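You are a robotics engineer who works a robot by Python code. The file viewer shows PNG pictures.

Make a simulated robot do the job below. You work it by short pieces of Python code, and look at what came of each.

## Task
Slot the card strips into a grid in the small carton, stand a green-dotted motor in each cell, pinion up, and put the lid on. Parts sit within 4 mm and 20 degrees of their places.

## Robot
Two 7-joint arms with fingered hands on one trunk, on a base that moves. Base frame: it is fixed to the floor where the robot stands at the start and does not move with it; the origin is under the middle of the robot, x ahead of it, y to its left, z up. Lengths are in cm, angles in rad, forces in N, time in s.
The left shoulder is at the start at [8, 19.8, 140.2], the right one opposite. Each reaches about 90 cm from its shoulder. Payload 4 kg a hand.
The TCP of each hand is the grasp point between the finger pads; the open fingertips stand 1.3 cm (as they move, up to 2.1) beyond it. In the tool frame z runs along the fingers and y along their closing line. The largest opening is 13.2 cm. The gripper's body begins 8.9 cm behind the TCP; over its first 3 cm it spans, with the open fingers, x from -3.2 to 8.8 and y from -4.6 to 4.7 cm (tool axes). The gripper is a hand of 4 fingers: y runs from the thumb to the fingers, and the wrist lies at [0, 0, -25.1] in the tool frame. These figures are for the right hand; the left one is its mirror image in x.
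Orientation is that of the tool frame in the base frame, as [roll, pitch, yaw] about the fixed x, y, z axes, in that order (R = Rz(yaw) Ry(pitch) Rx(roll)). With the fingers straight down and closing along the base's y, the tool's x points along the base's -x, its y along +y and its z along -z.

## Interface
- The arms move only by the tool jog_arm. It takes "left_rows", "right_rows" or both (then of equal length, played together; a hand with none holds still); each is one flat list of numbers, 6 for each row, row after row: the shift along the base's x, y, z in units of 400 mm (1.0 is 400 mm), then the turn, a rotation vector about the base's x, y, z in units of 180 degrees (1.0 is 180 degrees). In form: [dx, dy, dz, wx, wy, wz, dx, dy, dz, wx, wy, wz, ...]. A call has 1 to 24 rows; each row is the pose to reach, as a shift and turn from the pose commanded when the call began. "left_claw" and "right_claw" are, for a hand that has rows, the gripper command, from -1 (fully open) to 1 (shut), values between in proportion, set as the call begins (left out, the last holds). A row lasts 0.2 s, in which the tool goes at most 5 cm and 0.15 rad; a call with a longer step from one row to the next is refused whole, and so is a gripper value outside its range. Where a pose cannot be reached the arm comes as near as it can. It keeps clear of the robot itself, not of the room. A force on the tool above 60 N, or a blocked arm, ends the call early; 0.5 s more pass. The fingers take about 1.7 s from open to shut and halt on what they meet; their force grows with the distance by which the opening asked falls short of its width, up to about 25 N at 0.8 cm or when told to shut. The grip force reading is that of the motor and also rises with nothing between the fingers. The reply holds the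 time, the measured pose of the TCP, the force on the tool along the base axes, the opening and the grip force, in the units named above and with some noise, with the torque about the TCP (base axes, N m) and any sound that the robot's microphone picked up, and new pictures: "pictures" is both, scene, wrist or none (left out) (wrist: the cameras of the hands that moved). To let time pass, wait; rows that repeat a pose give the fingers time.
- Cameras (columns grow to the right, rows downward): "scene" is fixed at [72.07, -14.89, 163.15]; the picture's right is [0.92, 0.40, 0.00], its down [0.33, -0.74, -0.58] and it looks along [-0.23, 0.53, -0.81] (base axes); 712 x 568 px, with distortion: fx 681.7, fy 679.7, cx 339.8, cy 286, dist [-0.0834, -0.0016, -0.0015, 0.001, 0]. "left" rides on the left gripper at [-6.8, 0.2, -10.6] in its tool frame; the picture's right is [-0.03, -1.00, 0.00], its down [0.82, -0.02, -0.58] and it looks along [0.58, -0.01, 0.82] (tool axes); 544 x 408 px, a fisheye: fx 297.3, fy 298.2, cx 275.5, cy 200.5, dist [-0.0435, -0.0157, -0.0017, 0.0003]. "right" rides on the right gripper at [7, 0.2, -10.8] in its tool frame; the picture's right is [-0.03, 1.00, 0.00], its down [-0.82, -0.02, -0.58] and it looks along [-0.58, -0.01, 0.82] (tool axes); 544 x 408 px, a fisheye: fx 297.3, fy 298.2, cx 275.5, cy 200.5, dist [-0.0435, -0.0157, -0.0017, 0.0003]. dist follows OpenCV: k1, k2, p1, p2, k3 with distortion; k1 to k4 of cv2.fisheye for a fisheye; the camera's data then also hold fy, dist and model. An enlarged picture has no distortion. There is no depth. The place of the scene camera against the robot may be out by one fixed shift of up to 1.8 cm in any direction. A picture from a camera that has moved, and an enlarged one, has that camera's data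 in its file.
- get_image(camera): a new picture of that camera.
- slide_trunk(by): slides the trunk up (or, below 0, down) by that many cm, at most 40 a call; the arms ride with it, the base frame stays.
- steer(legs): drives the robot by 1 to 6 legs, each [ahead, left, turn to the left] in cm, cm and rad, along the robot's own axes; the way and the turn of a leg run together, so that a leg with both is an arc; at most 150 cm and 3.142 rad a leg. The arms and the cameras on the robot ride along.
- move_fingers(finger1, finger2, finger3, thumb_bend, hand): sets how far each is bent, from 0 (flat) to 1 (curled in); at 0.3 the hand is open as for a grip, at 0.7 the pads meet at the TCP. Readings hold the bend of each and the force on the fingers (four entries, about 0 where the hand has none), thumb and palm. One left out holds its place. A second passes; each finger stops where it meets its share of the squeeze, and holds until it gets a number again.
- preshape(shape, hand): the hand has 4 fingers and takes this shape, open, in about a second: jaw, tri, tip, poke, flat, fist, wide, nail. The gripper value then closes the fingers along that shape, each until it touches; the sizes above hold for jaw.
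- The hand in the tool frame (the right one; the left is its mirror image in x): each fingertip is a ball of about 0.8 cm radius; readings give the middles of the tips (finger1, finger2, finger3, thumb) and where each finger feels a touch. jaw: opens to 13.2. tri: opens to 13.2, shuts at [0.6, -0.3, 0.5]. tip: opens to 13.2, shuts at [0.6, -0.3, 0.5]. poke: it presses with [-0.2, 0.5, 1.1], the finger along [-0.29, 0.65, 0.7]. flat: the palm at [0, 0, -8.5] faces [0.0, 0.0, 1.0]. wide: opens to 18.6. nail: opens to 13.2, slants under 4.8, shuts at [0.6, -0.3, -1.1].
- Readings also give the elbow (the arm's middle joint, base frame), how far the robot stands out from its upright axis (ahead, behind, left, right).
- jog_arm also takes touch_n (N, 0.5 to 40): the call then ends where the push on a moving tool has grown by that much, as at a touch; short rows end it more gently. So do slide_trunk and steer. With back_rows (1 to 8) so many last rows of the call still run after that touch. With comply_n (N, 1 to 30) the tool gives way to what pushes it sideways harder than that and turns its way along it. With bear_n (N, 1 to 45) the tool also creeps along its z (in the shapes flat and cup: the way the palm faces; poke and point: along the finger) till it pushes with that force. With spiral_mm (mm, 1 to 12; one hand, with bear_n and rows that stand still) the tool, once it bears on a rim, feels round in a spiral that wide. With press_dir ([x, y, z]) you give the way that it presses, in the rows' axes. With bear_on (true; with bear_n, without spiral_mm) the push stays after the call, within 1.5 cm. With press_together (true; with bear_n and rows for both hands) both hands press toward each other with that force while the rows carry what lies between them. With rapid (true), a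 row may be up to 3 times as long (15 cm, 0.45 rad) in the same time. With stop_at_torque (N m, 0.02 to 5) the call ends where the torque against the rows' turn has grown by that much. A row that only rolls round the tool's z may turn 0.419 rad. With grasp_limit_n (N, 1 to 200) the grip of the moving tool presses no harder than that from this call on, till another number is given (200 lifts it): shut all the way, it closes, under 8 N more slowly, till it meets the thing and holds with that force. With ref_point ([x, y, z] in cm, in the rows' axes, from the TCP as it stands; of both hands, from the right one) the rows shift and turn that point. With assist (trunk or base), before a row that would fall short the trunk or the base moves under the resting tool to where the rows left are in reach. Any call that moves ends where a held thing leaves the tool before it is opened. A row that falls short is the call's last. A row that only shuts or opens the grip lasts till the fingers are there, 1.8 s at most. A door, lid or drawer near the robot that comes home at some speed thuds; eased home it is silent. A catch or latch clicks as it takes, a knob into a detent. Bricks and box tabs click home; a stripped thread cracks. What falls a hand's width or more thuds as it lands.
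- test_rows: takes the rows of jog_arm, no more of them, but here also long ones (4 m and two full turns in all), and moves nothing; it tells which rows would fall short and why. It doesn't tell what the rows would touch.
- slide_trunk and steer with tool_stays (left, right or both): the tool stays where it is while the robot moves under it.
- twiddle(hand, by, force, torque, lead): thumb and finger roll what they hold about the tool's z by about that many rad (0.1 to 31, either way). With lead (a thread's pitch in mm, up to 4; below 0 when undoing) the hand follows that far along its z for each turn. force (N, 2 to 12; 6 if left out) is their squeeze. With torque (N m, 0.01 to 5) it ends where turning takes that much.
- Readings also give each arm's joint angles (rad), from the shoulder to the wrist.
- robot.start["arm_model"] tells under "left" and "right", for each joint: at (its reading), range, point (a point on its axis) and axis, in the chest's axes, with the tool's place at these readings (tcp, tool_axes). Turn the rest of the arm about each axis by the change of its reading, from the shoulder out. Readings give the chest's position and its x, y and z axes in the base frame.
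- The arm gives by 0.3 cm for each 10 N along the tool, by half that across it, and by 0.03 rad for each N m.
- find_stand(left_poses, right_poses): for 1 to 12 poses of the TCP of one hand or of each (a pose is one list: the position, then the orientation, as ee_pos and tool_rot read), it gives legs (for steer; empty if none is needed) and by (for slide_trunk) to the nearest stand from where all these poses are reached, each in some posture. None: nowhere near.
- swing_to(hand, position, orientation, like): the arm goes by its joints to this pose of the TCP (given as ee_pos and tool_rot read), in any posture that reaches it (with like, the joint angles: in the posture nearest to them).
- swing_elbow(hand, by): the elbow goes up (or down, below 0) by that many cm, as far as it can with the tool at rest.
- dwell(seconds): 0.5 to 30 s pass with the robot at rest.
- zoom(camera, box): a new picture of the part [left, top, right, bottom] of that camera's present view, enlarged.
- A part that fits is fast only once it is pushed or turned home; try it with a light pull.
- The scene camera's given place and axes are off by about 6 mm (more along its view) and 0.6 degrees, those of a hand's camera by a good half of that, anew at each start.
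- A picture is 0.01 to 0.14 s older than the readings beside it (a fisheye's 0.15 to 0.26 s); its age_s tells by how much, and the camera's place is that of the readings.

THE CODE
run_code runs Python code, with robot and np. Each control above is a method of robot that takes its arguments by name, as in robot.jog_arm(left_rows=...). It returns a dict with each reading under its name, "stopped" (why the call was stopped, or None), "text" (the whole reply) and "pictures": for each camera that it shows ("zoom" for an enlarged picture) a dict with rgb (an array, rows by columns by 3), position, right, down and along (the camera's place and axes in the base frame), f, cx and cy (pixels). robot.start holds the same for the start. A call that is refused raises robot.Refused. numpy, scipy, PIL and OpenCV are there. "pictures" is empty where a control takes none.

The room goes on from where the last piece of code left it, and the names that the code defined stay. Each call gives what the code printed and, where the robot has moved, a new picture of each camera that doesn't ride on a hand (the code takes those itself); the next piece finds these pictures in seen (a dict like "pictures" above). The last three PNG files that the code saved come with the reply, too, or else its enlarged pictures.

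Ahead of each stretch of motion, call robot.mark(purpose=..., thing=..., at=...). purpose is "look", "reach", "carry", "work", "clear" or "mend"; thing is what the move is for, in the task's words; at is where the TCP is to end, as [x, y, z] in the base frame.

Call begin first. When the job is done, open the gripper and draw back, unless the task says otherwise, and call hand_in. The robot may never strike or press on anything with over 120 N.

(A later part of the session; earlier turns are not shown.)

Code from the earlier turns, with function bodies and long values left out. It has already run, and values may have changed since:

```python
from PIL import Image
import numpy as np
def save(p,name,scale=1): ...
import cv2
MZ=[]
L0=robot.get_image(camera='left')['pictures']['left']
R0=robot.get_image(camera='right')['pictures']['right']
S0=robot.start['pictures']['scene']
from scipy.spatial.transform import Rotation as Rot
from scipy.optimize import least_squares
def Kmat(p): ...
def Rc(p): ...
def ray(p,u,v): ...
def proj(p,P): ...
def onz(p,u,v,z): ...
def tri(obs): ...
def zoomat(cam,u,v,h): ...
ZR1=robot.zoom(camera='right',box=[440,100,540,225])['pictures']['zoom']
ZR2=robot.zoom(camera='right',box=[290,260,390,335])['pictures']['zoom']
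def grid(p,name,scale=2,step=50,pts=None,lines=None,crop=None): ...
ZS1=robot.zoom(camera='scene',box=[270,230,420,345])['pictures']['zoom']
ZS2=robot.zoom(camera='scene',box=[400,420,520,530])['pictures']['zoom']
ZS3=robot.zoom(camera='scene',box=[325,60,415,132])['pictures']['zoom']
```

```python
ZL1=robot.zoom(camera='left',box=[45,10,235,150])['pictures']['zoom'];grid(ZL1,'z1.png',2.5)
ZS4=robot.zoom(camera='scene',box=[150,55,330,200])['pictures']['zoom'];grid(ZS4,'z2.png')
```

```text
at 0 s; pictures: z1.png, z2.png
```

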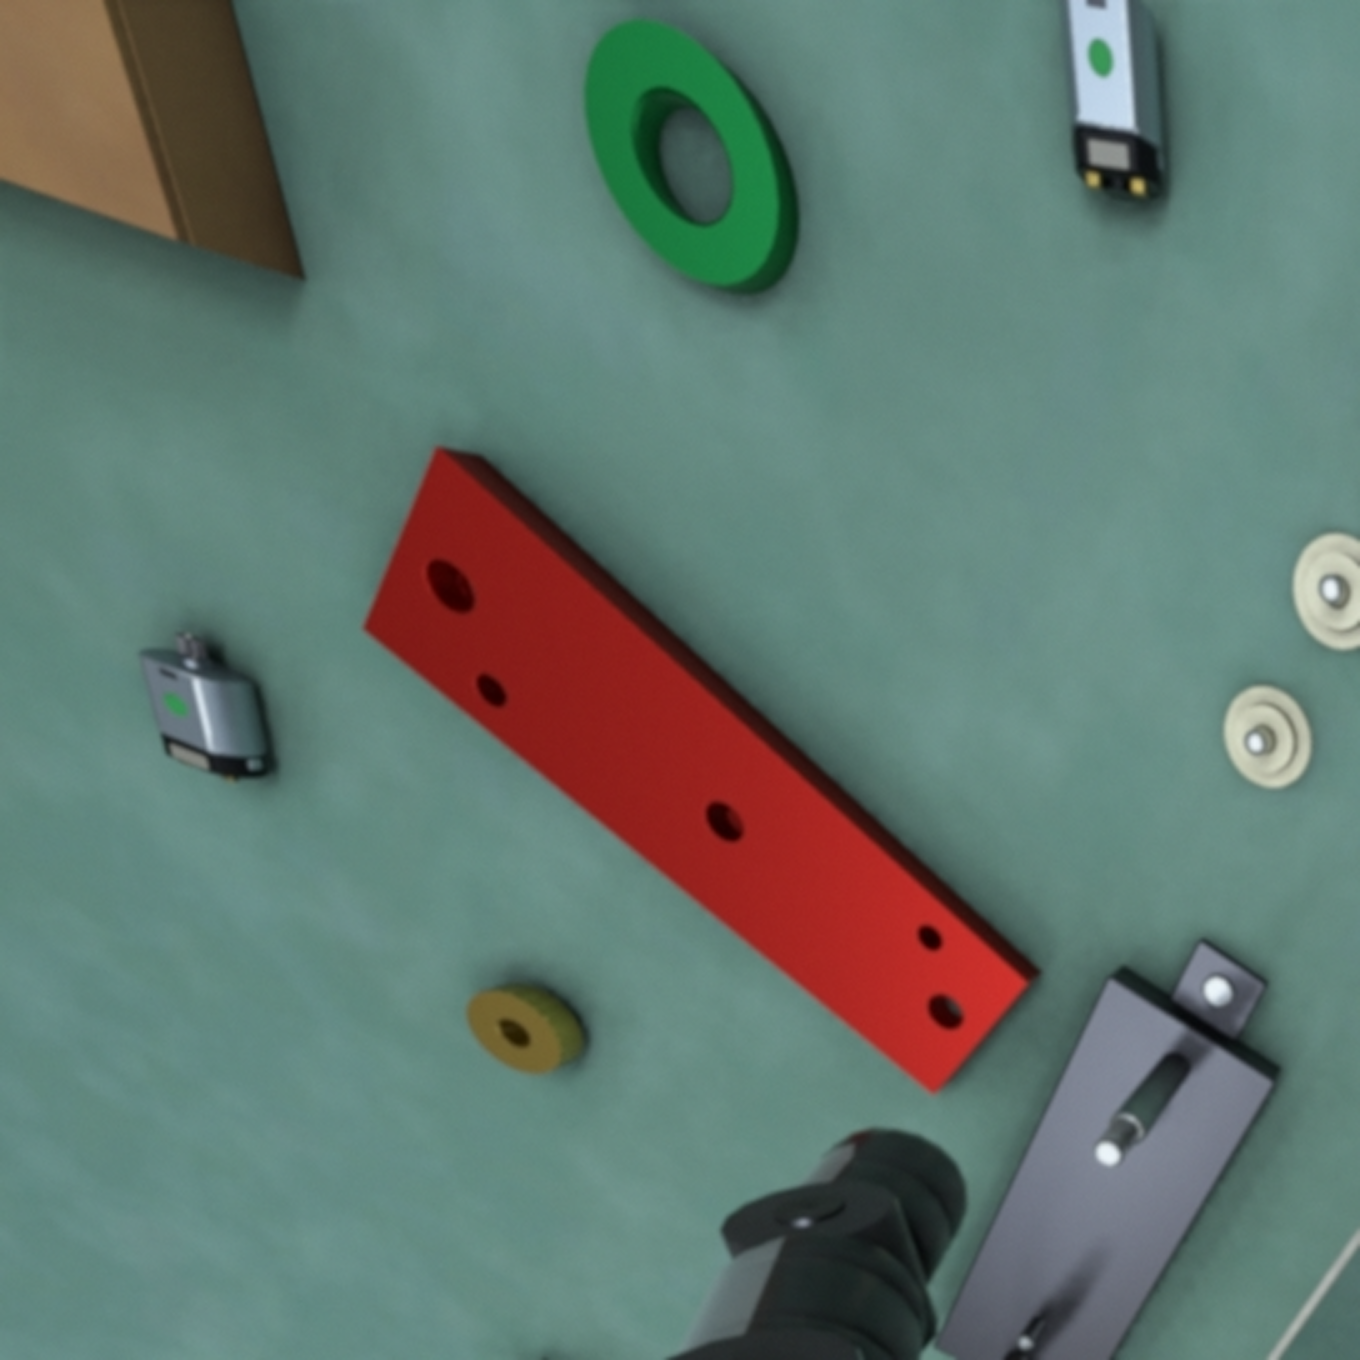

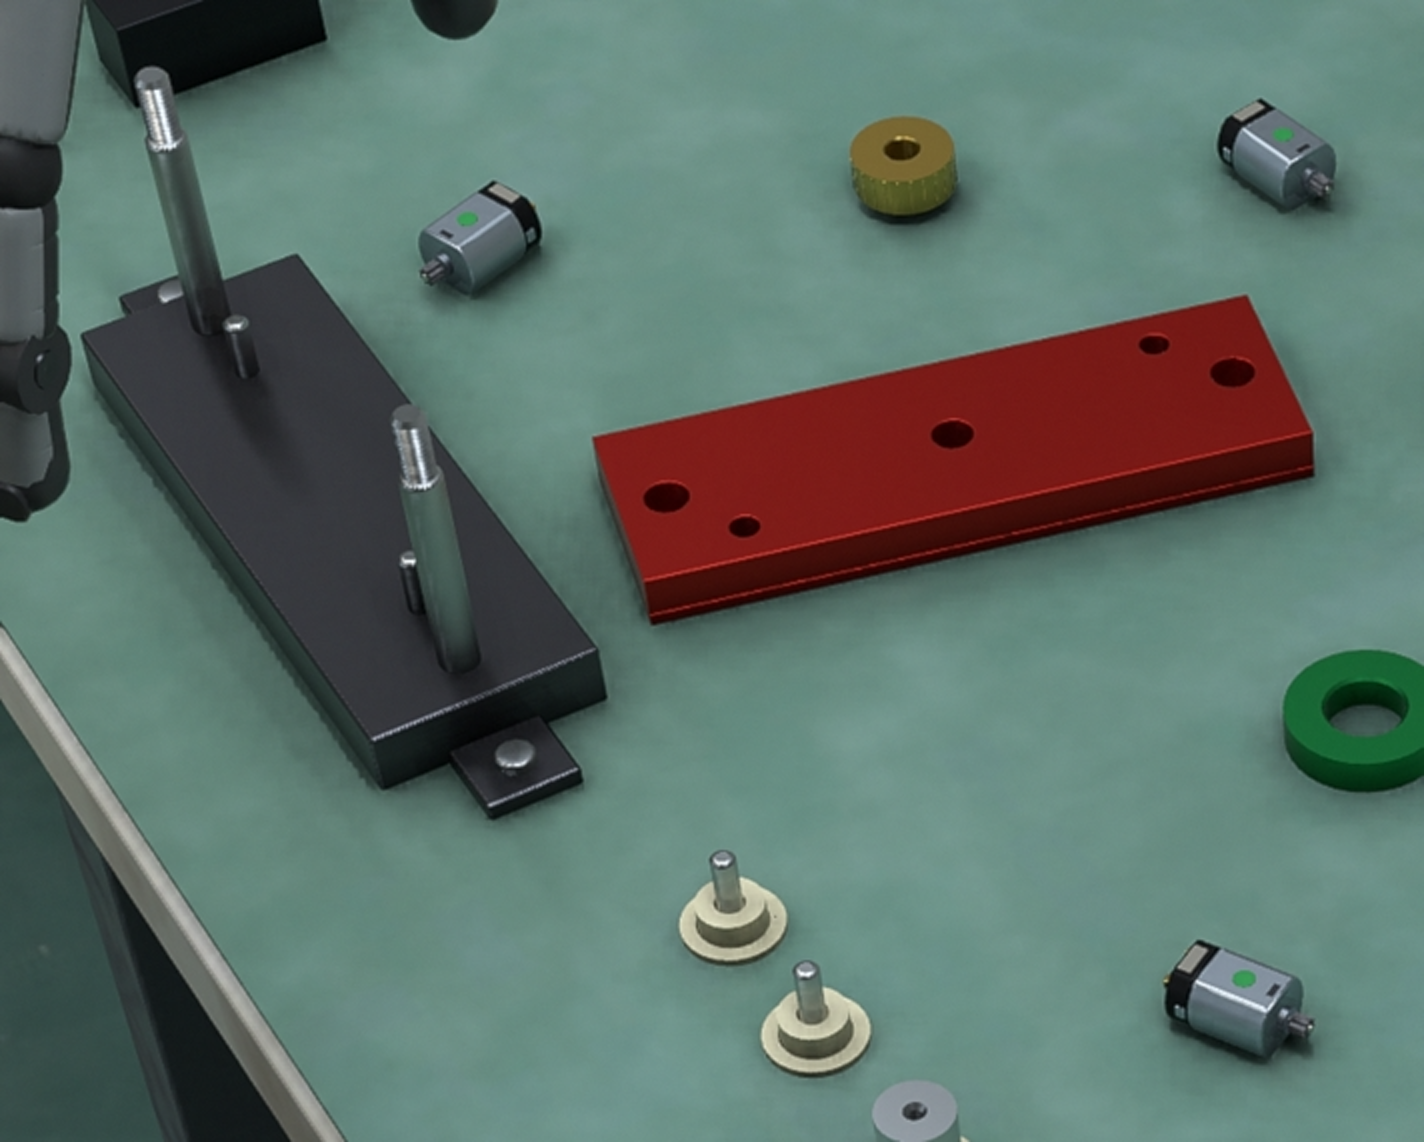

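```python
def U(X,Y,s): return ((X+0.5)/s-0.5,(Y+0.5)/s-0.5)
OBS={}
def add(name,pic,cam,X,Y,s): OBS.setdefault(name,[]).append((pic,cam,*U(X,Y,s)))
for n,x,y in [('L1f',106,507),('L1n',411,937),('L1nb',414,1011),('L2f',338,394),('L2n',649,814),('L2nb',649,887),('S1f',656,343),('S1n',849,593),('S1nb',846,669),('S2f',877,236),('S2n',1073,478),('S2nb',1068,553),('S3f',1092,128),('S3n',1292,366),('S3nb',1284,442),('m7',526,96)]: add(n,ZS1,'s',x,y,2)
for n,x,y in [('L1f',310,301),('L2f',380,372),('S1f',396,488),('S2f',456,545),('S3f',511,596),('S1n',238,601),('S2n',298,649),('S3n',355,694),('m7',589,359)]: add(n,ZR1,'r',x,y,1.5)
for n,x,y in [('oA',254,338),('oB',652,70),('oC',1185,716),('oD',776,1018),('iA',288,344),('iB',650,100),('iC',1149,710),('iD',779,982),('lA',207,367),('lC',1205,759),('lD',759,1089),('bA',199,408),('bD',741,1119),('bC',1183,795)]: add(n,ZS2,'s',x,y,2)
for n,x,y in [('oA',401,286),('oB',625,377),('oC',351,590),('oD',138,517),('iA',405,299),('iB',607,379),('iC',350,581),('iD',158,513),('lA',389,227),('lD',115,473),('bA',379,181),('bD',111,425)]: add(n,ZR2,'r',x,y,1.5)
for n,x,y in [('r1',450,585),('r2',491,690),('r3',724,821),('r4',929,937),('r5',945,1011),('nut',514,1032),('m1',176,704),('m4',1100,58),('rb1',484,458),('rb2',1041,972),('post',1108,1153),('lidb',305,280),('lidt',178,238)]: add(n,ZL1,'l',x,y,2.5)
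for n,x,y in [('r1',1232,371),('r2',1154,344),('r3',952,433),('r4',744,526),('r5',666,496),('nut',902,148),('m1',1283,134),('m4',1243,979),('rb1',1313,476),('rb2',652,624),('post',408,415),('m0',467,219)]: add(n,ZS4,'s',x,y,2)
for n,x,y in [('lidb',195,804),('lidt',196,613),('lidt2',677,866),('lidb2',668,1057),('lidt3',1224,398),('lidb3',1208,589),('lidt4',751,162)]: add(n,ZS3,'s',x,y,2)
groups={'table':['L1nb','L2nb','S1nb','S2nb','S3nb','bA','bD','bC','rb1','rb2','lidb','lidb2','lidb3'],
 'strip':['L1f','L1n','L2f','L2n','S1f','S1n','S2f','S2n','S3f','S3n'],'rim':['oA','oB','oC','oD','iA','iB','iC','iD'],'ledge':['lA','lC','lD'],'dot':['m7','m1','m4','m0'],'red':['r1','r2','r3','r4','r5'],'lid':['lidt','lidt2','lidt3','lidt4']}
vert=[('L1n','L1nb'),('L2n','L2nb'),('S1n','S1nb'),('S2n','S2nb'),('S3n','S3nb'),('lA','bA'),('lC','bC'),('lD','bD'),('lidt','lidb'),('lidt2','lidb2'),('lidt3','lidb3')]
def corr(p,c):
    # c: shift (cam axes) and rotation (cam axes)
    R=Rc(p);q=dict(p);q['position']=np.array(p['position'])+R@c[:3];R2=R@Rot.from_rotvec(c[3:6]).as_matrix()
    q['right'],q['down'],q['along']=R2.T;return q
names=list(OBS);gn=list(groups)
X0=np.array([onz(OBS[n][0][0],*OBS[n][0][2:],81) for n in names])
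def unpack(x): return {'s':x[:6],'r':x[6:12],'l':x[12:18]},dict(zip(gn,x[18:18+len(gn)])),dict(zip(names,x[18+len(gn):].reshape(-1,3)))
def res(x):
    C,G,P=unpack(x);r=[]
    cache={}
    for n in names:
        for pic,cam,u,v in OBS[n]:
            k=id(pic)
            if k not in cache: cache[k]=corr(pic,C[cam])
            r+=list((proj(cache[k],P[n])[0]-[u,v])/0.8)
    for g in gn: r+=[(P[n][2]-G[g])/0.02 for n in groups[g]]
    for a,b in vert: r+=list((P[a]-P[b])[:2]/0.02)
    r+=list(C['s'][:3]/1.0)+list(C['s'][3:]/0.007)
    for k in 'rl': r+=list(C[k][:3]/0.25)+list(C[k][3:]/0.005)
    return np.array(r)
sol=least_squares(res,np.r_[np.zeros(18),np.full(len(gn),81.),X0.ravel()])
CC,G,PT=unpack(sol.x);print(sol.cost,CC,G)
cov=np.linalg.inv(sol.jac.T@sol.jac);print(np.sqrt(np.diag(cov))[:28])
for n in names: print(n,PT[n])
d=lambda a,b:np.linalg.norm(PT[a]-PT[b])
for a,b in [('L1f','L1n'),('L2f','L2n'),('S1f','S1n'),('S2f','S2n'),('S3f','S3n'),('iA','iB'),('iB','iC'),('iC','iD'),('iD','iA'),('oA','oB'),('oB','oC'),('lA','lD'),('lD','lC'),('lidt','lidt2'),('lidt2','lidt3')]: print(a,b,d(a,b),np.degrees(np.arctan2(*(PT[b]-PT[a])[1::-1])))
```

```text
19.328599053415477 {'s': array([-0.216,  0.56 , -1.311, -0.004, -0.002, -0.005]), 'r': array([ 0.16 , -0.545,  0.085,  0.002,  0.002, -0.002]), 'l': array([ 0.104, -0.106, -0.491,  0.003,  0.   , -0.001])} {'table': np.float64(79.59093073712543), 'strip': np.float64(81.66965519721998), 'rim': np.float64(82.13756186030157), 'ledge': np.float64(80.92452573189105), 'dot': np.float64(81.02644128078637), 'red': np.float64(81.02491496991581), 'lid': np.float64(82.43293173555566)}
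[0.368 0.348 0.605 0.003 0.003 0.003 0.221 0.197 0.19  0.002 0.002 0.003 0.234 0.194 0.196 0.004 0.003 0.004 0.317 0.306 0.303 0.31  0.309 0.316 0.301 0.21
 0.208 0.306]
L1f [40.157 34.75  81.668]
L1n [47.949 29.493 81.672]
L1nb [47.947 29.486 79.588]
L2f [42.516 38.238 81.667]
L2n [50.305 32.978 81.668]
L2nb [50.304 32.98  79.592]
S1f [46.74  41.215 81.672]
S1n [51.467 37.998 81.67 ]
S1nb [51.469 37.996 79.589]
S2f [49.109 44.692 81.674]
S2n [53.826 41.495 81.666]
S2nb [53.831 41.502 79.594]
S3f [51.447 48.201 81.671]
S3n [56.19  44.987 81.668]
S3nb [56.196 44.993 79.593]
m7 [42.455 45.502 81.027]
oA [67.944 17.317 82.143]
oB [71.348 22.796 82.13 ]
oC [79.92  17.457 82.133]
oD [76.509 11.961 82.153]
iA [68.364 17.431 82.147]
iB [71.45  22.402 82.122]
iC [79.502 17.362 82.133]
iD [76.409 12.401 82.139]
lA [67.473 17.222 80.926]
lC [80.406 17.53  80.925]
lD [76.628 11.51  80.922]
bA [67.482 17.222 79.595]
bD [76.62  11.516 79.587]
bC [80.408 17.528 79.59 ]
r1 [25.284 74.182 81.026]
r2 [23.097 74.325 81.023]
r3 [20.144 69.4   81.025]
r4 [17.201 64.472 81.024]
r5 [15.015 64.631 81.026]
nut [14.041 78.414 81.101]
m1 [22.519 82.939 81.029]
m4 [34.32  55.962 81.022]
rb1 [27.913 73.065 79.589]
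rb2 [15.93  61.949 79.591]
post [13.539 57.59  88.26 ]
lidb [30.933 75.509 79.593]
lidt [30.938 75.51  82.432]
m0 [ 5.442 71.612 81.026]
lidt2 [37.845 73.702 82.435]
lidb2 [37.843 73.699 79.588]
lidt3 [40.591 84.176 82.432]
lidb3 [40.598 84.179 79.592]
lidt4 [33.678 86.013 82.433]
L1f L1n 9.399757705597771 -34.005674472697365
L2f L2n 9.397718690509965 -34.02992387451628
S1f S1n 5.717626409320692 -34.23280828385855
S2f S2n 5.6982354480065736 -34.12828257198167
S3f S3n 5.728750081604161 -34.12378039701282
iA iB 5.850424512900888 58.1700943242227
iB iC 9.499623635288888 -32.041125314117856
iC iD 5.846752410568452 -121.94314795576703
iD iA 9.48805193147658 147.9805376228183
oA oB 6.449945331010226 58.14626417300618
oB oC 10.099075998004851 -31.91711502405957
lA lD 10.791061763637183 -31.96373232003569
lD lC 7.107919545727288 57.892602571862454
lidt lidt2 7.139344149976334 -14.670304166190588
lidt2 lidt3 10.828141277688 75.30868428256731
at 0 s; pictures: none, as the robot has not moved
```

```python
ZR3=robot.zoom(camera='right',box=[462,115,505,165])['pictures']['zoom'];grid(ZR3,'z1.png',2)
ZR4=robot.zoom(camera='right',box=[475,160,528,222])['pictures']['zoom'];grid(ZR4,'z2.png',2)
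ZS5=robot.zoom(camera='scene',box=[50,340,150,450])['pictures']['zoom'];grid(ZS5,'z3.png',1.5)
```

```text
at 0 s; pictures: z1.png, z2.png, z3.png
```

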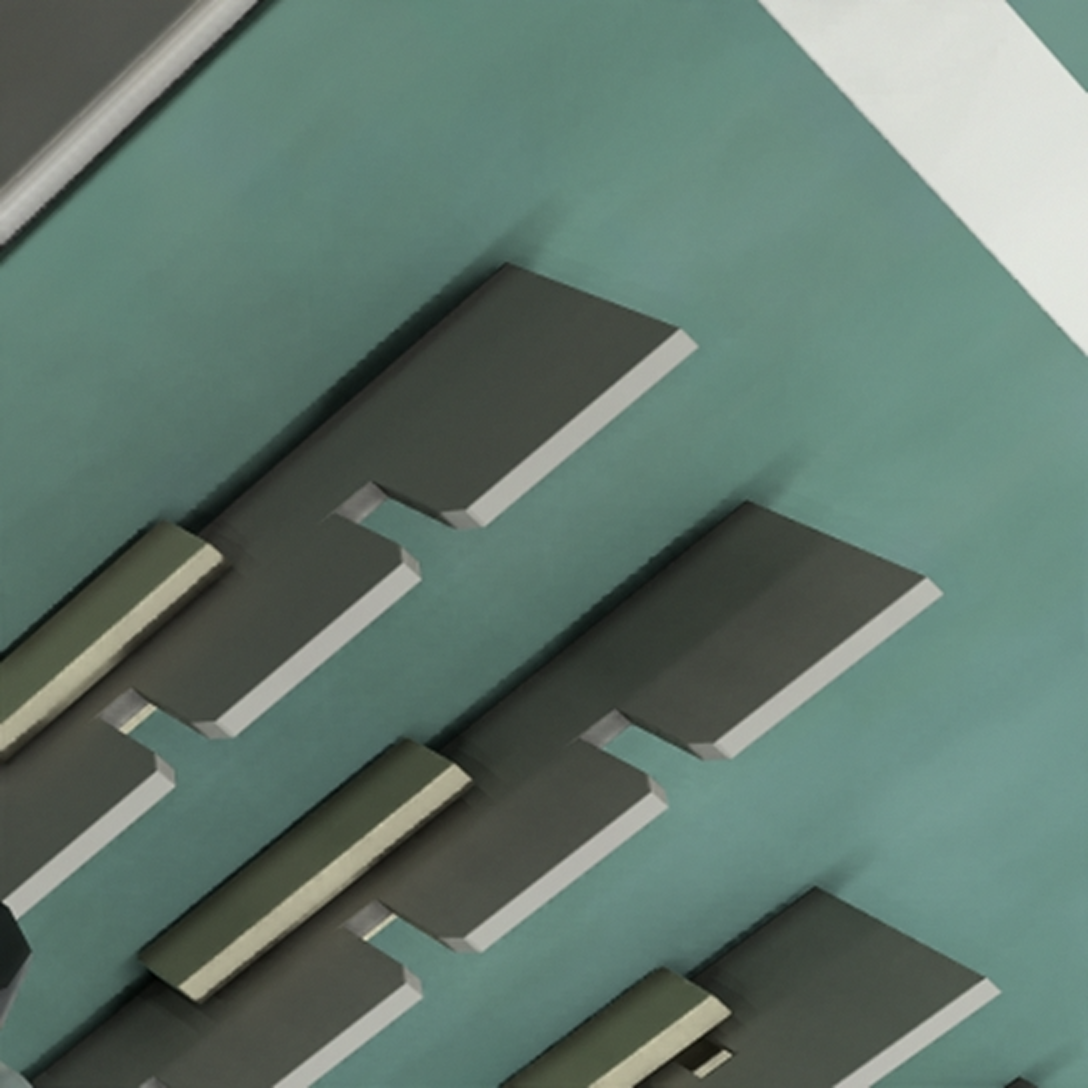

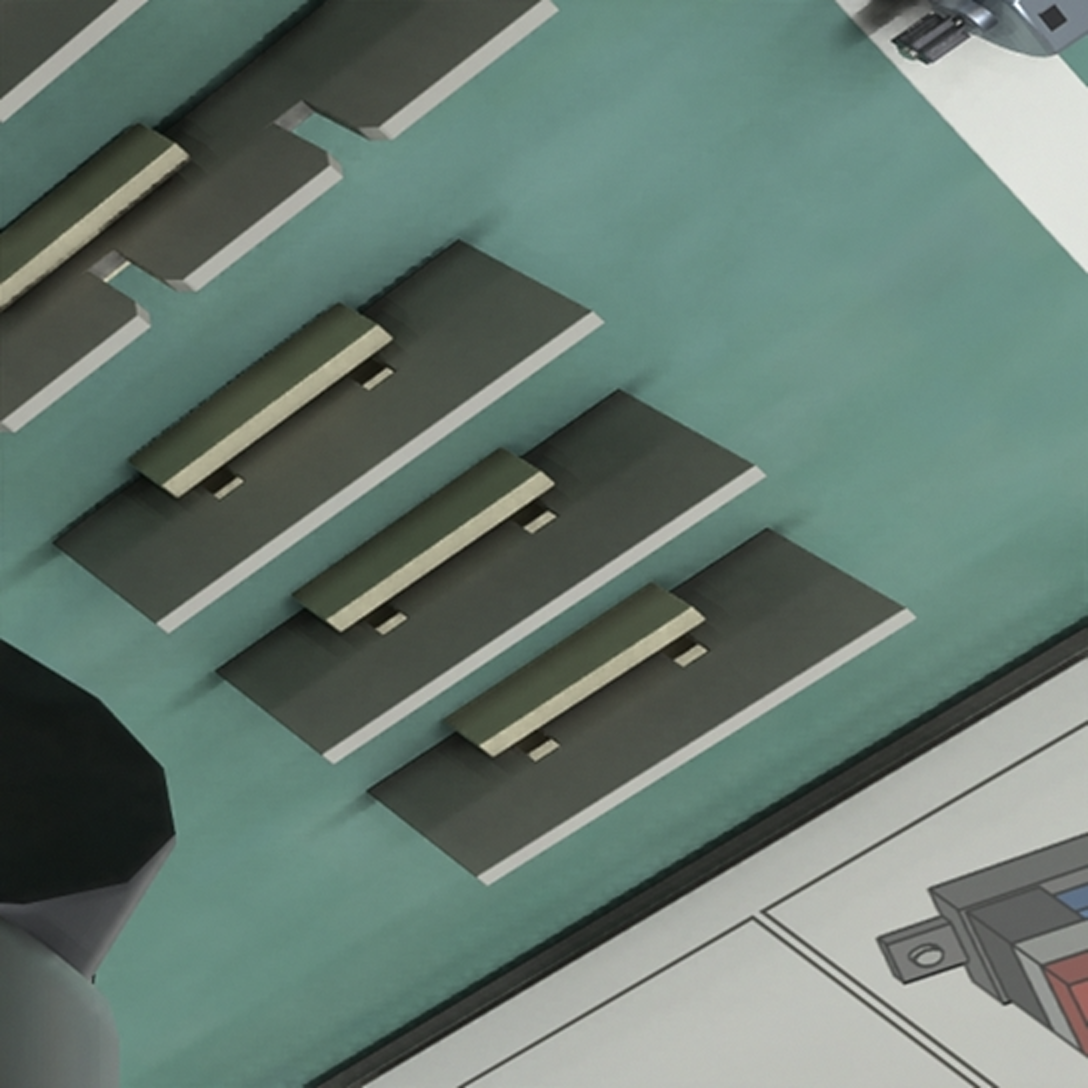

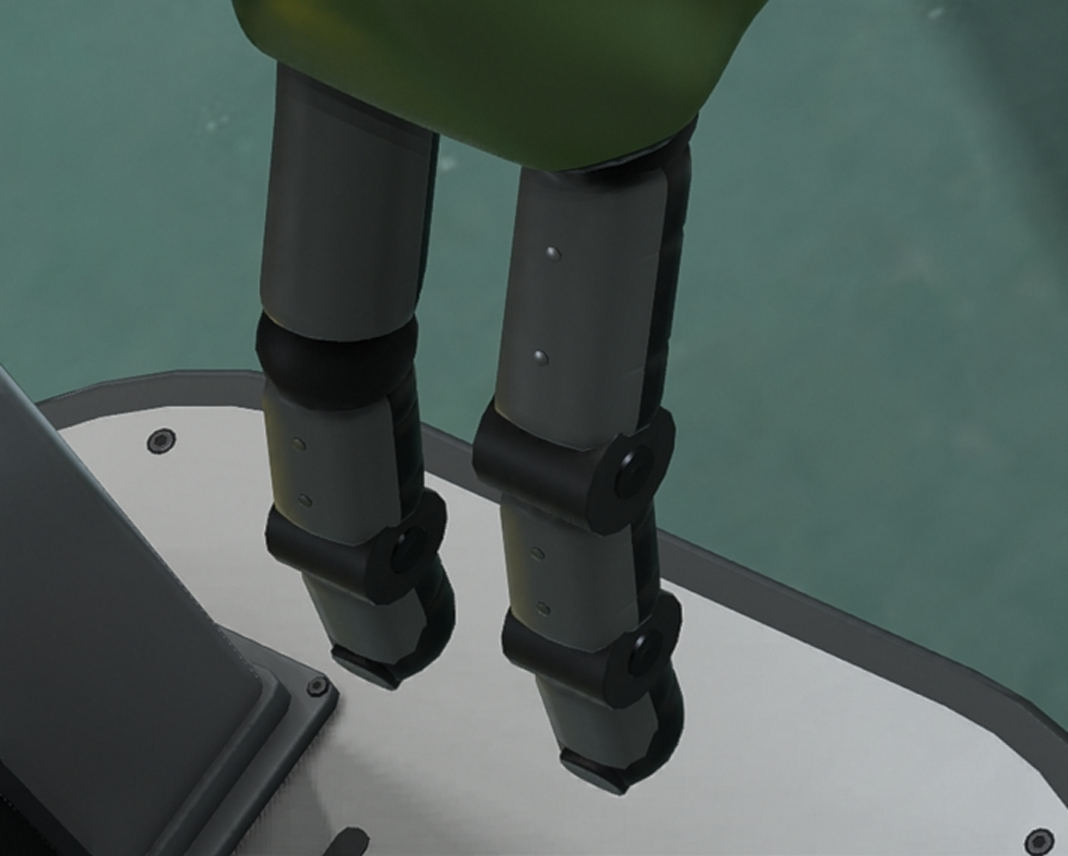

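```python
ZT=G['table']
TH=np.radians(-34.08)
tt=np.array([np.cos(TH),np.sin(TH),0]);nn=np.array([-np.sin(TH),np.cos(TH),0]);ez=np.array([0,0,1.])
RT=np.array([tt,nn,ez]).T
def tn(P): return np.array(P)@RT
def bs(Q): return np.array(Q)@RT.T
def onplane(p,u,v,P0,n):
    o,d=ray(p,u,v);return o+d*((P0-o)@n)/(d@n)
sc=lambda p:corr(p,CC['s'])
q=corr(ZR3,CC['r'])
A=onz(q,*U(679,328,2),G['strip']);B=onz(q,*U(698,346,2),G['strip']);print('top',tn(A),tn(B))
for x,y in [(507,263),(466,509),(443,514),(372,482),(333,513),(403,548),(402,562),(216,721),(191,724),(133,688),(99,715),(156,755),(156,769)]: print((x,y),tn(onplane(q,*U(x,y,2),A,nn)))
q=corr(ZR4,CC['r'])
A=onz(q,*U(593,311,2),G['strip']);B=onz(q,*U(604,321,2),G['strip']);print('top',tn(A),tn(B))
for x,y in [(157,621),(53,542),(460,240),(396,374),(370,391),(243,483),(221,499)]: print((x,y),tn(onplane(q,*U(x,y,2),A,nn)))
# motors: dot and label/vents
MOT=[]
for i,z in enumerate(MZ):
    im=z['rgb'].astype(int);m=((im[...,1]-im[...,0]>55)&(im[...,1]-im[...,2]>40)).astype(np.uint8)
    n,lab,st,cen=cv2.connectedComponentsWithStats(m);k=1+np.argmax(st[1:,4])
    P=onz(sc(z),*cen[k],G['dot']);MOT.append(P);print(i,st[k,4],P,tn(P))
S0c=sc(S0)
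for nme,u,v,zz in [('edge',80,35,ZT),('edge',432,567,ZT),('post bl',396,214,ZT),('post br',570,413,ZT),('gear',260.5,263,81),('g2',448,323,81),('g3',450,362,81),('nut',549,432,81),('g4',400,126,81),('ring',323.5,144,80.6),('p1',241,170,80),('p2',252,185,80),('p3',266,203,80),('back',320,0,ZT),('back',449,121,ZT),('end',711,386,ZT)]: print(nme,tn(onz(S0c,u,v,zz)))
a=tn(onz(S0c,396,214,ZT));print('poster top',tn(onplane(S0c,495,49,bs(a),tt)))
for k in ['L1f','L1n','L2f','S1f','S2f','S3f','iA','iB','iC','iD','lidt','lidt2','lidt3','lidt4','post']: print(k,tn(PT[k]))
print('scene',tn(S0c['position']))
grid(MZ[9],'z1.png',2);grid(MZ[11],'z2.png',2);grid(MZ[8],'z3.png',2)
```

```text
top [13.803 51.106 81.67 ] [13.797 51.408 81.67 ]
(507, 263) [13.806 51.106 79.614]
(466, 509) [15.749 51.106 81.678]
(443, 514) [15.862 51.106 81.539]
(372, 482) [15.876 51.106 80.632]
(333, 513) [16.242 51.106 80.606]
(403, 548) [16.245 51.106 81.54 ]
(402, 562) [16.348 51.106 81.667]
(216, 721) [18.197 51.106 81.684]
(191, 724) [18.324 51.106 81.503]
(133, 688) [18.316 51.106 80.632]
(99, 715) [18.662 51.106 80.608]
(156, 755) [18.695 51.106 81.516]
(156, 769) [18.793 51.106 81.657]
top [15.608 60.175 81.67 ] [15.605 60.444 81.67 ]
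(157, 621) [21.331 60.175 81.639]
(53, 542) [21.35  60.175 79.57 ]
(460, 240) [15.611 60.175 79.6  ]
(396, 374) [17.324 60.175 80.699]
(370, 391) [17.649 60.175 80.673]
(243, 483) [19.377 60.175 80.662]
(221, 499) [19.686 60.175 80.66 ]
0 545 [ 5.455 71.612 81.026] [-35.61   62.37   81.026]
1 523 [22.513 82.927 81.026] [-27.822  81.3    81.026]
2 726 [48.929 72.412 81.026] [-0.05  87.394 81.026]
3 815 [47.502 63.837 81.026] [ 3.573 79.491 81.026]
4 832 [34.351 55.967 81.026] [-2.909 65.603 81.026]
5 886 [42.012 55.537 81.026] [ 3.676 69.54  81.026]
6 976 [29.549 42.09  81.026] [ 0.889 51.42  81.026]
7 1024 [42.449 45.513 81.026] [ 9.656 61.483 81.026]
8 1274 [59.409 39.541 81.026] [27.049 66.04  81.026]
9 1360 [56.06  32.582 81.026] [28.175 58.4   81.026]
10 1505 [59.556 26.219 81.026] [34.636 55.088 81.026]
11 1517 [75.138 32.942 81.026] [43.774 69.388 81.026]
edge [-67.06   46.625  79.591]
edge [58.706 46.578 79.591]
post bl [10.442 74.541 79.591]
post br [52.429 74.308 79.591]
gear [ 8.727 50.426 81.   ]
g2 [32.606 68.246 81.   ]
g3 [37.903 64.602 81.   ]
nut [53.247 69.299 81.   ]
g4 [-5.657 86.434 81.   ]
ring [-9.23  72.478 80.6  ]
p1 [-11.751  57.344  80.   ]
p2 [-7.55  57.307 80.   ]
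p3 [-2.644 57.377 80.   ]
back [-50.537  96.342  79.591]
back [-3.326 95.984 79.591]
end [60.324 94.264 79.591]
poster top [ 10.442  89.435 105.975]
L1f [13.788 51.284 81.668]
L1n [23.188 51.296 81.672]
L2f [13.788 55.495 81.667]
S1f [15.618 60.327 81.672]
S2f [15.632 64.535 81.674]
S3f [15.602 68.751 81.671]
iA [46.855 52.745 82.147]
iB [46.626 58.591 82.122]
iC [56.119 58.929 82.133]
iD [56.337 53.086 82.139]
lidt [-16.687  79.878  82.432]
lidt2 [-9.954 82.25  82.435]
lidt3 [-13.549  92.464  82.432]
lidt4 [-20.304  90.112  82.433]
post [-21.056  55.286  88.26 ]
scene [ 68.954  27.219 163.888]
at 0 s; pictures: z1.png, z2.png, z3.png
```

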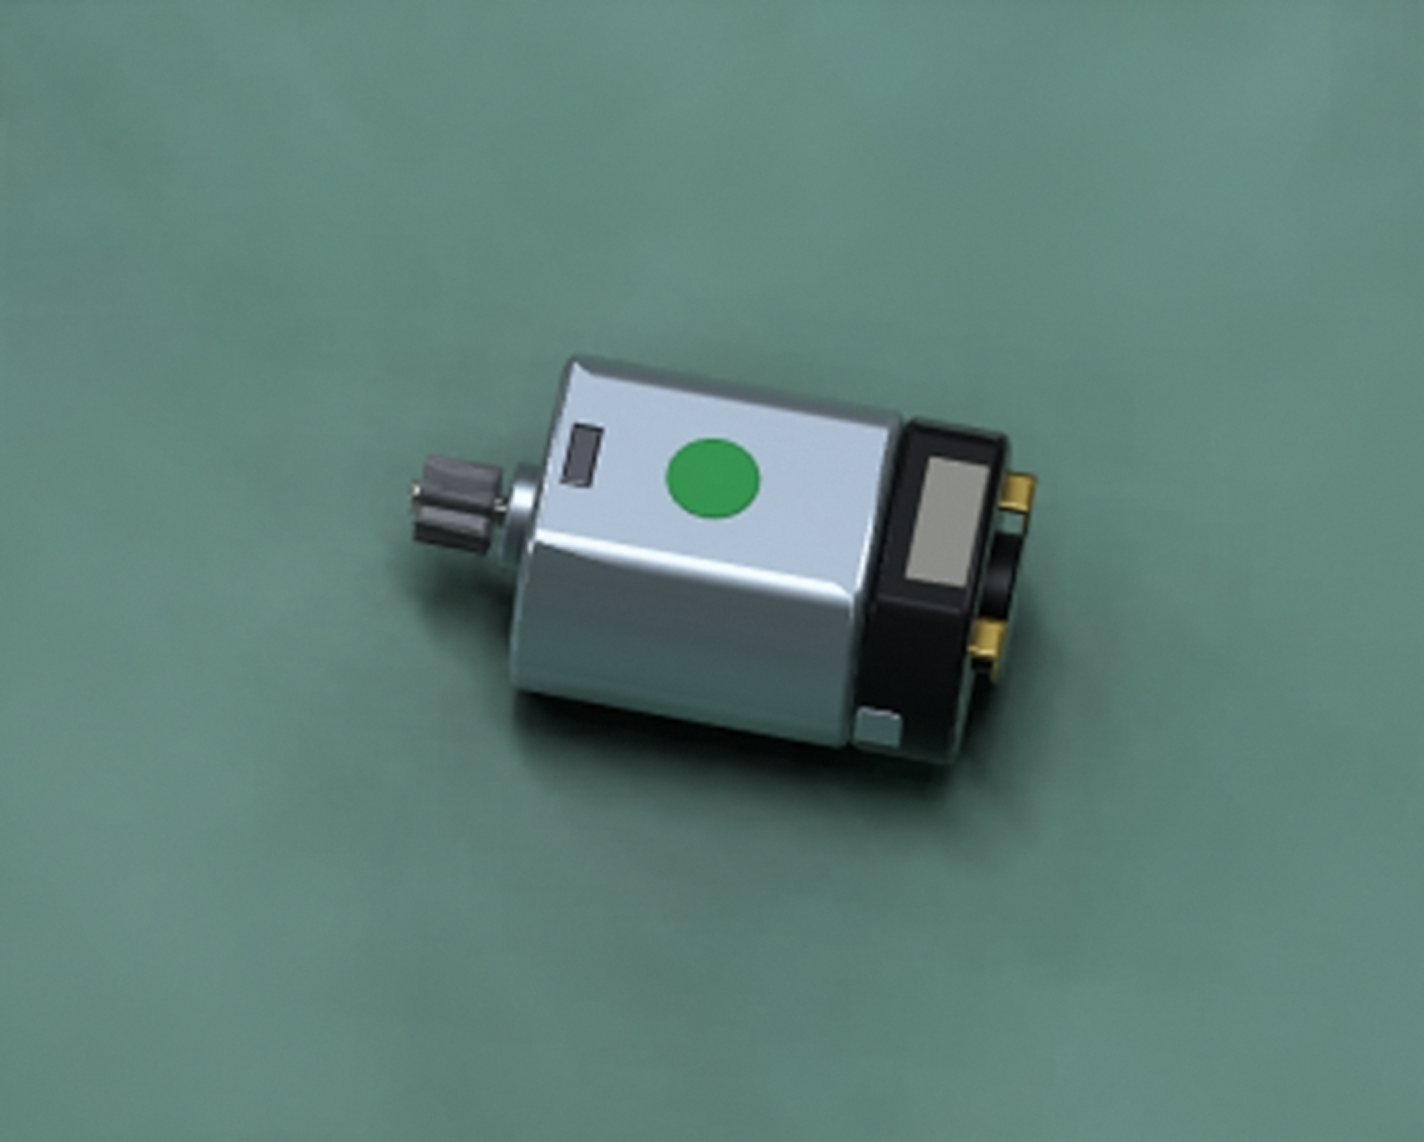

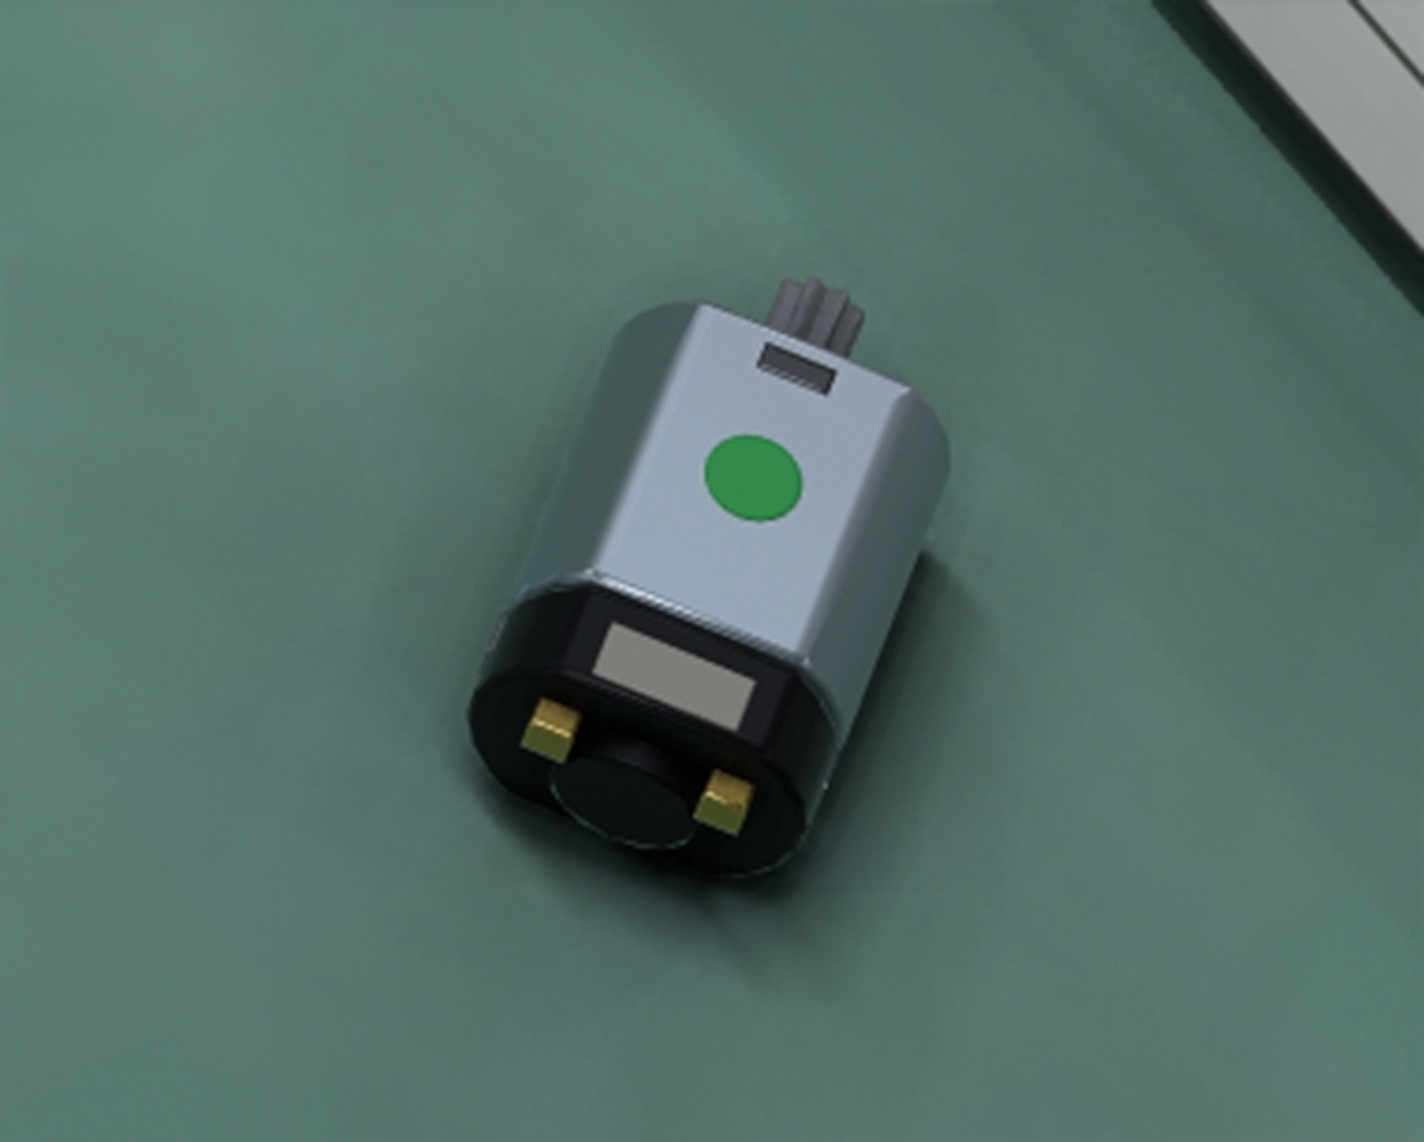

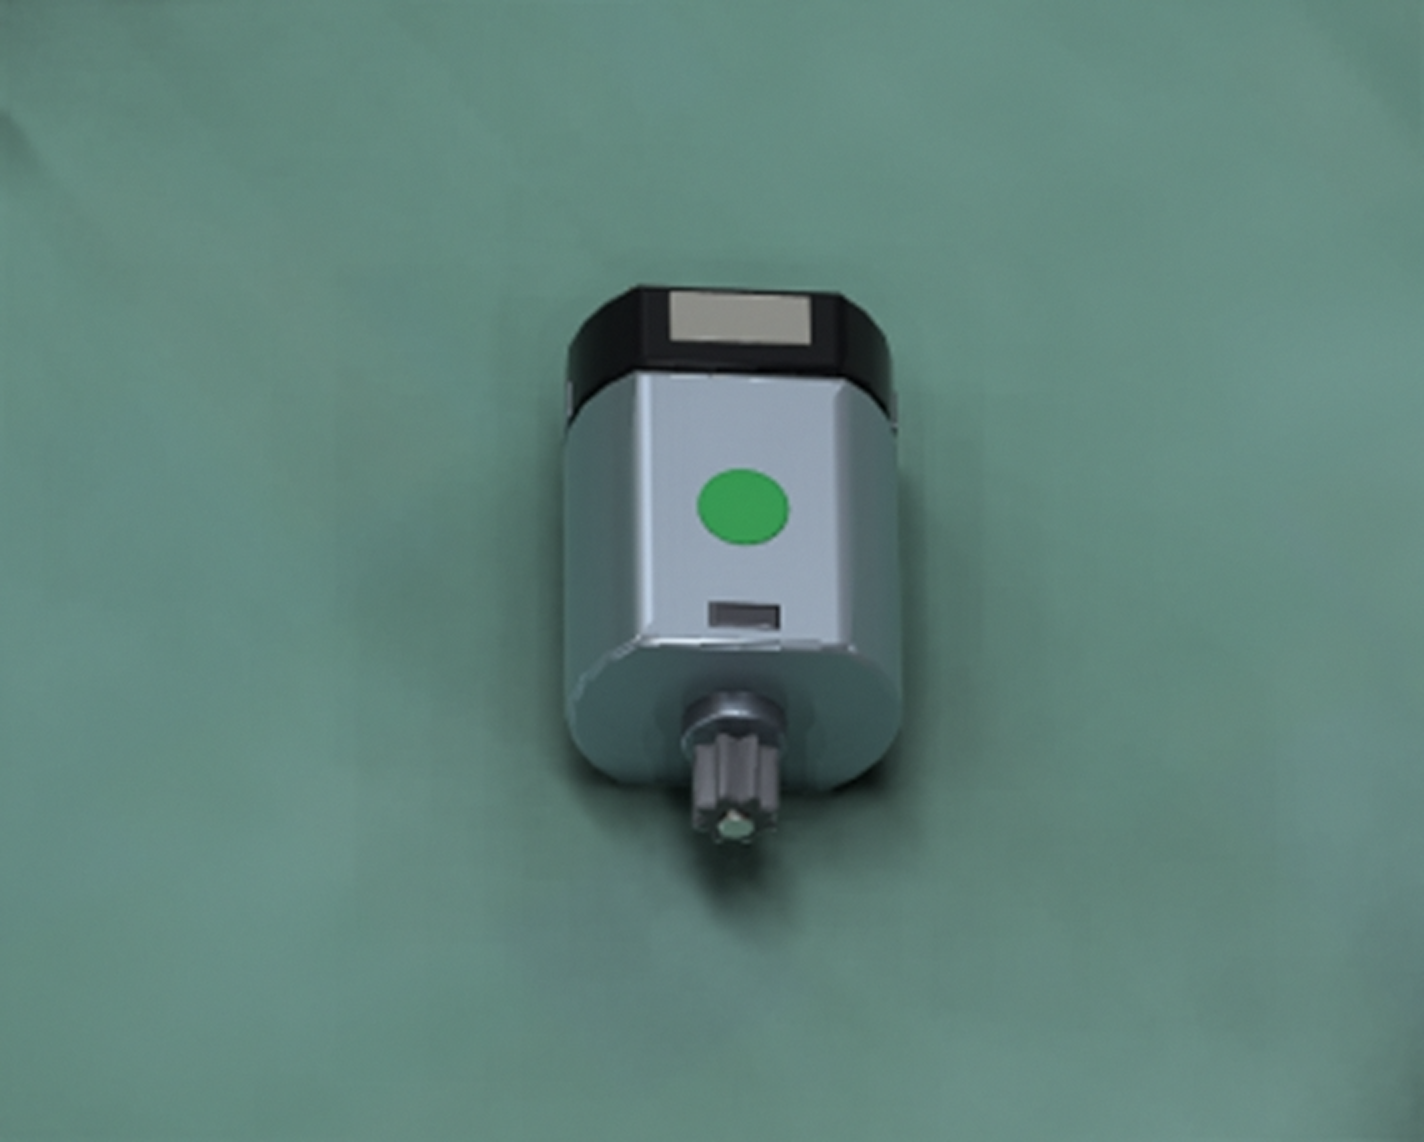

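```python
def rect(p,P0,ex,ey,w,h,ppc=100):
    # ortho view of a plane: centre P0, right ex, up ey, size w x h cm
    W,H=int(w*ppc),int(h*ppc)
    xs=(np.arange(W)-(W-1)/2)/ppc;ys=-(np.arange(H)-(H-1)/2)/ppc
    XX,YY=np.meshgrid(xs,ys);P=np.array(P0)+XX[...,None]*ex+YY[...,None]*ey
    uv=proj(p,P.reshape(-1,3)).reshape(H,W,2).astype(np.float32)
    return cv2.remap(p['rgb'],uv[...,0],uv[...,1],cv2.INTER_CUBIC)
MY=[];tiles=[]
for i,z in enumerate(MZ):
    im=rect(sc(z),MOT[i],tt,nn,4.4,4.4,80).astype(int)
    r,g,b=im[...,0],im[...,1],im[...,2]
    m=((r>105)&(r-b>-2)&(abs(r-g)<12)&(r-b<25)&(r<190)).astype(np.uint8)
    m=cv2.morphologyEx(m,cv2.MORPH_OPEN,np.ones((9,9),np.uint8))
    n,lab,st,cen=cv2.connectedComponentsWithStats(m)
    c=(cen-175.5)/80*[1,-1];dist=np.hypot(*c.T);ks=[k for k in range(1,n) if 1.1<dist[k]<1.6]
    k=max(ks,key=lambda k:st[k,4]);ang=np.arctan2(-c[k,1],-c[k,0]);MY.append(ang)
    print(i,st[k,4],dist[k].round(3),np.degrees(ang).round(1))
    a=np.cos(ang)*tt+np.sin(ang)*nn
    t=rect(sc(z),MOT[i],a,np.cross(ez,a),4.4,4.4,80)
    cv2.line(t,(0,175),(351,175),(255,0,0),1);tiles.append(t)
Image.fromarray(np.vstack([np.hstack(tiles[i*4:i*4+4]) for i in range(3)])).save('m.png')
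def mloc(i,X,Y,z=None,side=None):
    a=np.cos(MY[i])*tt+np.sin(MY[i])*nn;b=np.cross(ez,a)
    P=onz(sc(MZ[i]),*U(X,Y,2),z) if z else onplane(sc(MZ[i]),*U(X,Y,2),MOT[i]+side*b,b)
    return np.array([(P-MOT[i])@a,(P-MOT[i])@b,P[2]-ZT])
print('tip',mloc(8,735,826,side=0),mloc(9,412,492,side=0),'boss',mloc(11,625,797,side=0))
for X,Y in [(575,356),(530,540),(903,415),(865,598),(1008,435),(968,613)]: print(mloc(9,X,Y,G['dot']))
zc=mloc(8,735,826,side=0)[2]+ZT
print(mloc(8,563,600,zc),mloc(8,901,600,zc),mloc(11,468,715,zc),mloc(11,808,820,zc))
```

```text
0 1610 1.305 -70.2
1 1599 1.301 12.2
2 1618 1.325 82.1
3 1566 1.313 47.2
4 1561 1.305 30.5
5 1620 1.307 -76.1
6 1623 1.311 -103.3
7 1611 1.308 -1.3
8 1558 1.307 -34.4
9 1545 1.313 -134.1
10 1538 1.304 -99.6
11 1527 1.32 121.7
tip [1.629 0.    0.614] [ 1.672 -0.     0.709] boss [-2.053  0.     1.327]
[ 0.892 -0.617  1.436]
[0.91  0.609 1.436]
[-0.955 -0.625  1.436]
[-0.961  0.584  1.436]
[-1.546 -0.621  1.436]
[-1.531  0.558  1.436]
[ 0.133 -0.955  0.614] [0.044 0.974 0.614] [-1.558  0.904  0.614] [-1.343 -0.925  0.614]
at 0 s; pictures: m.png
```

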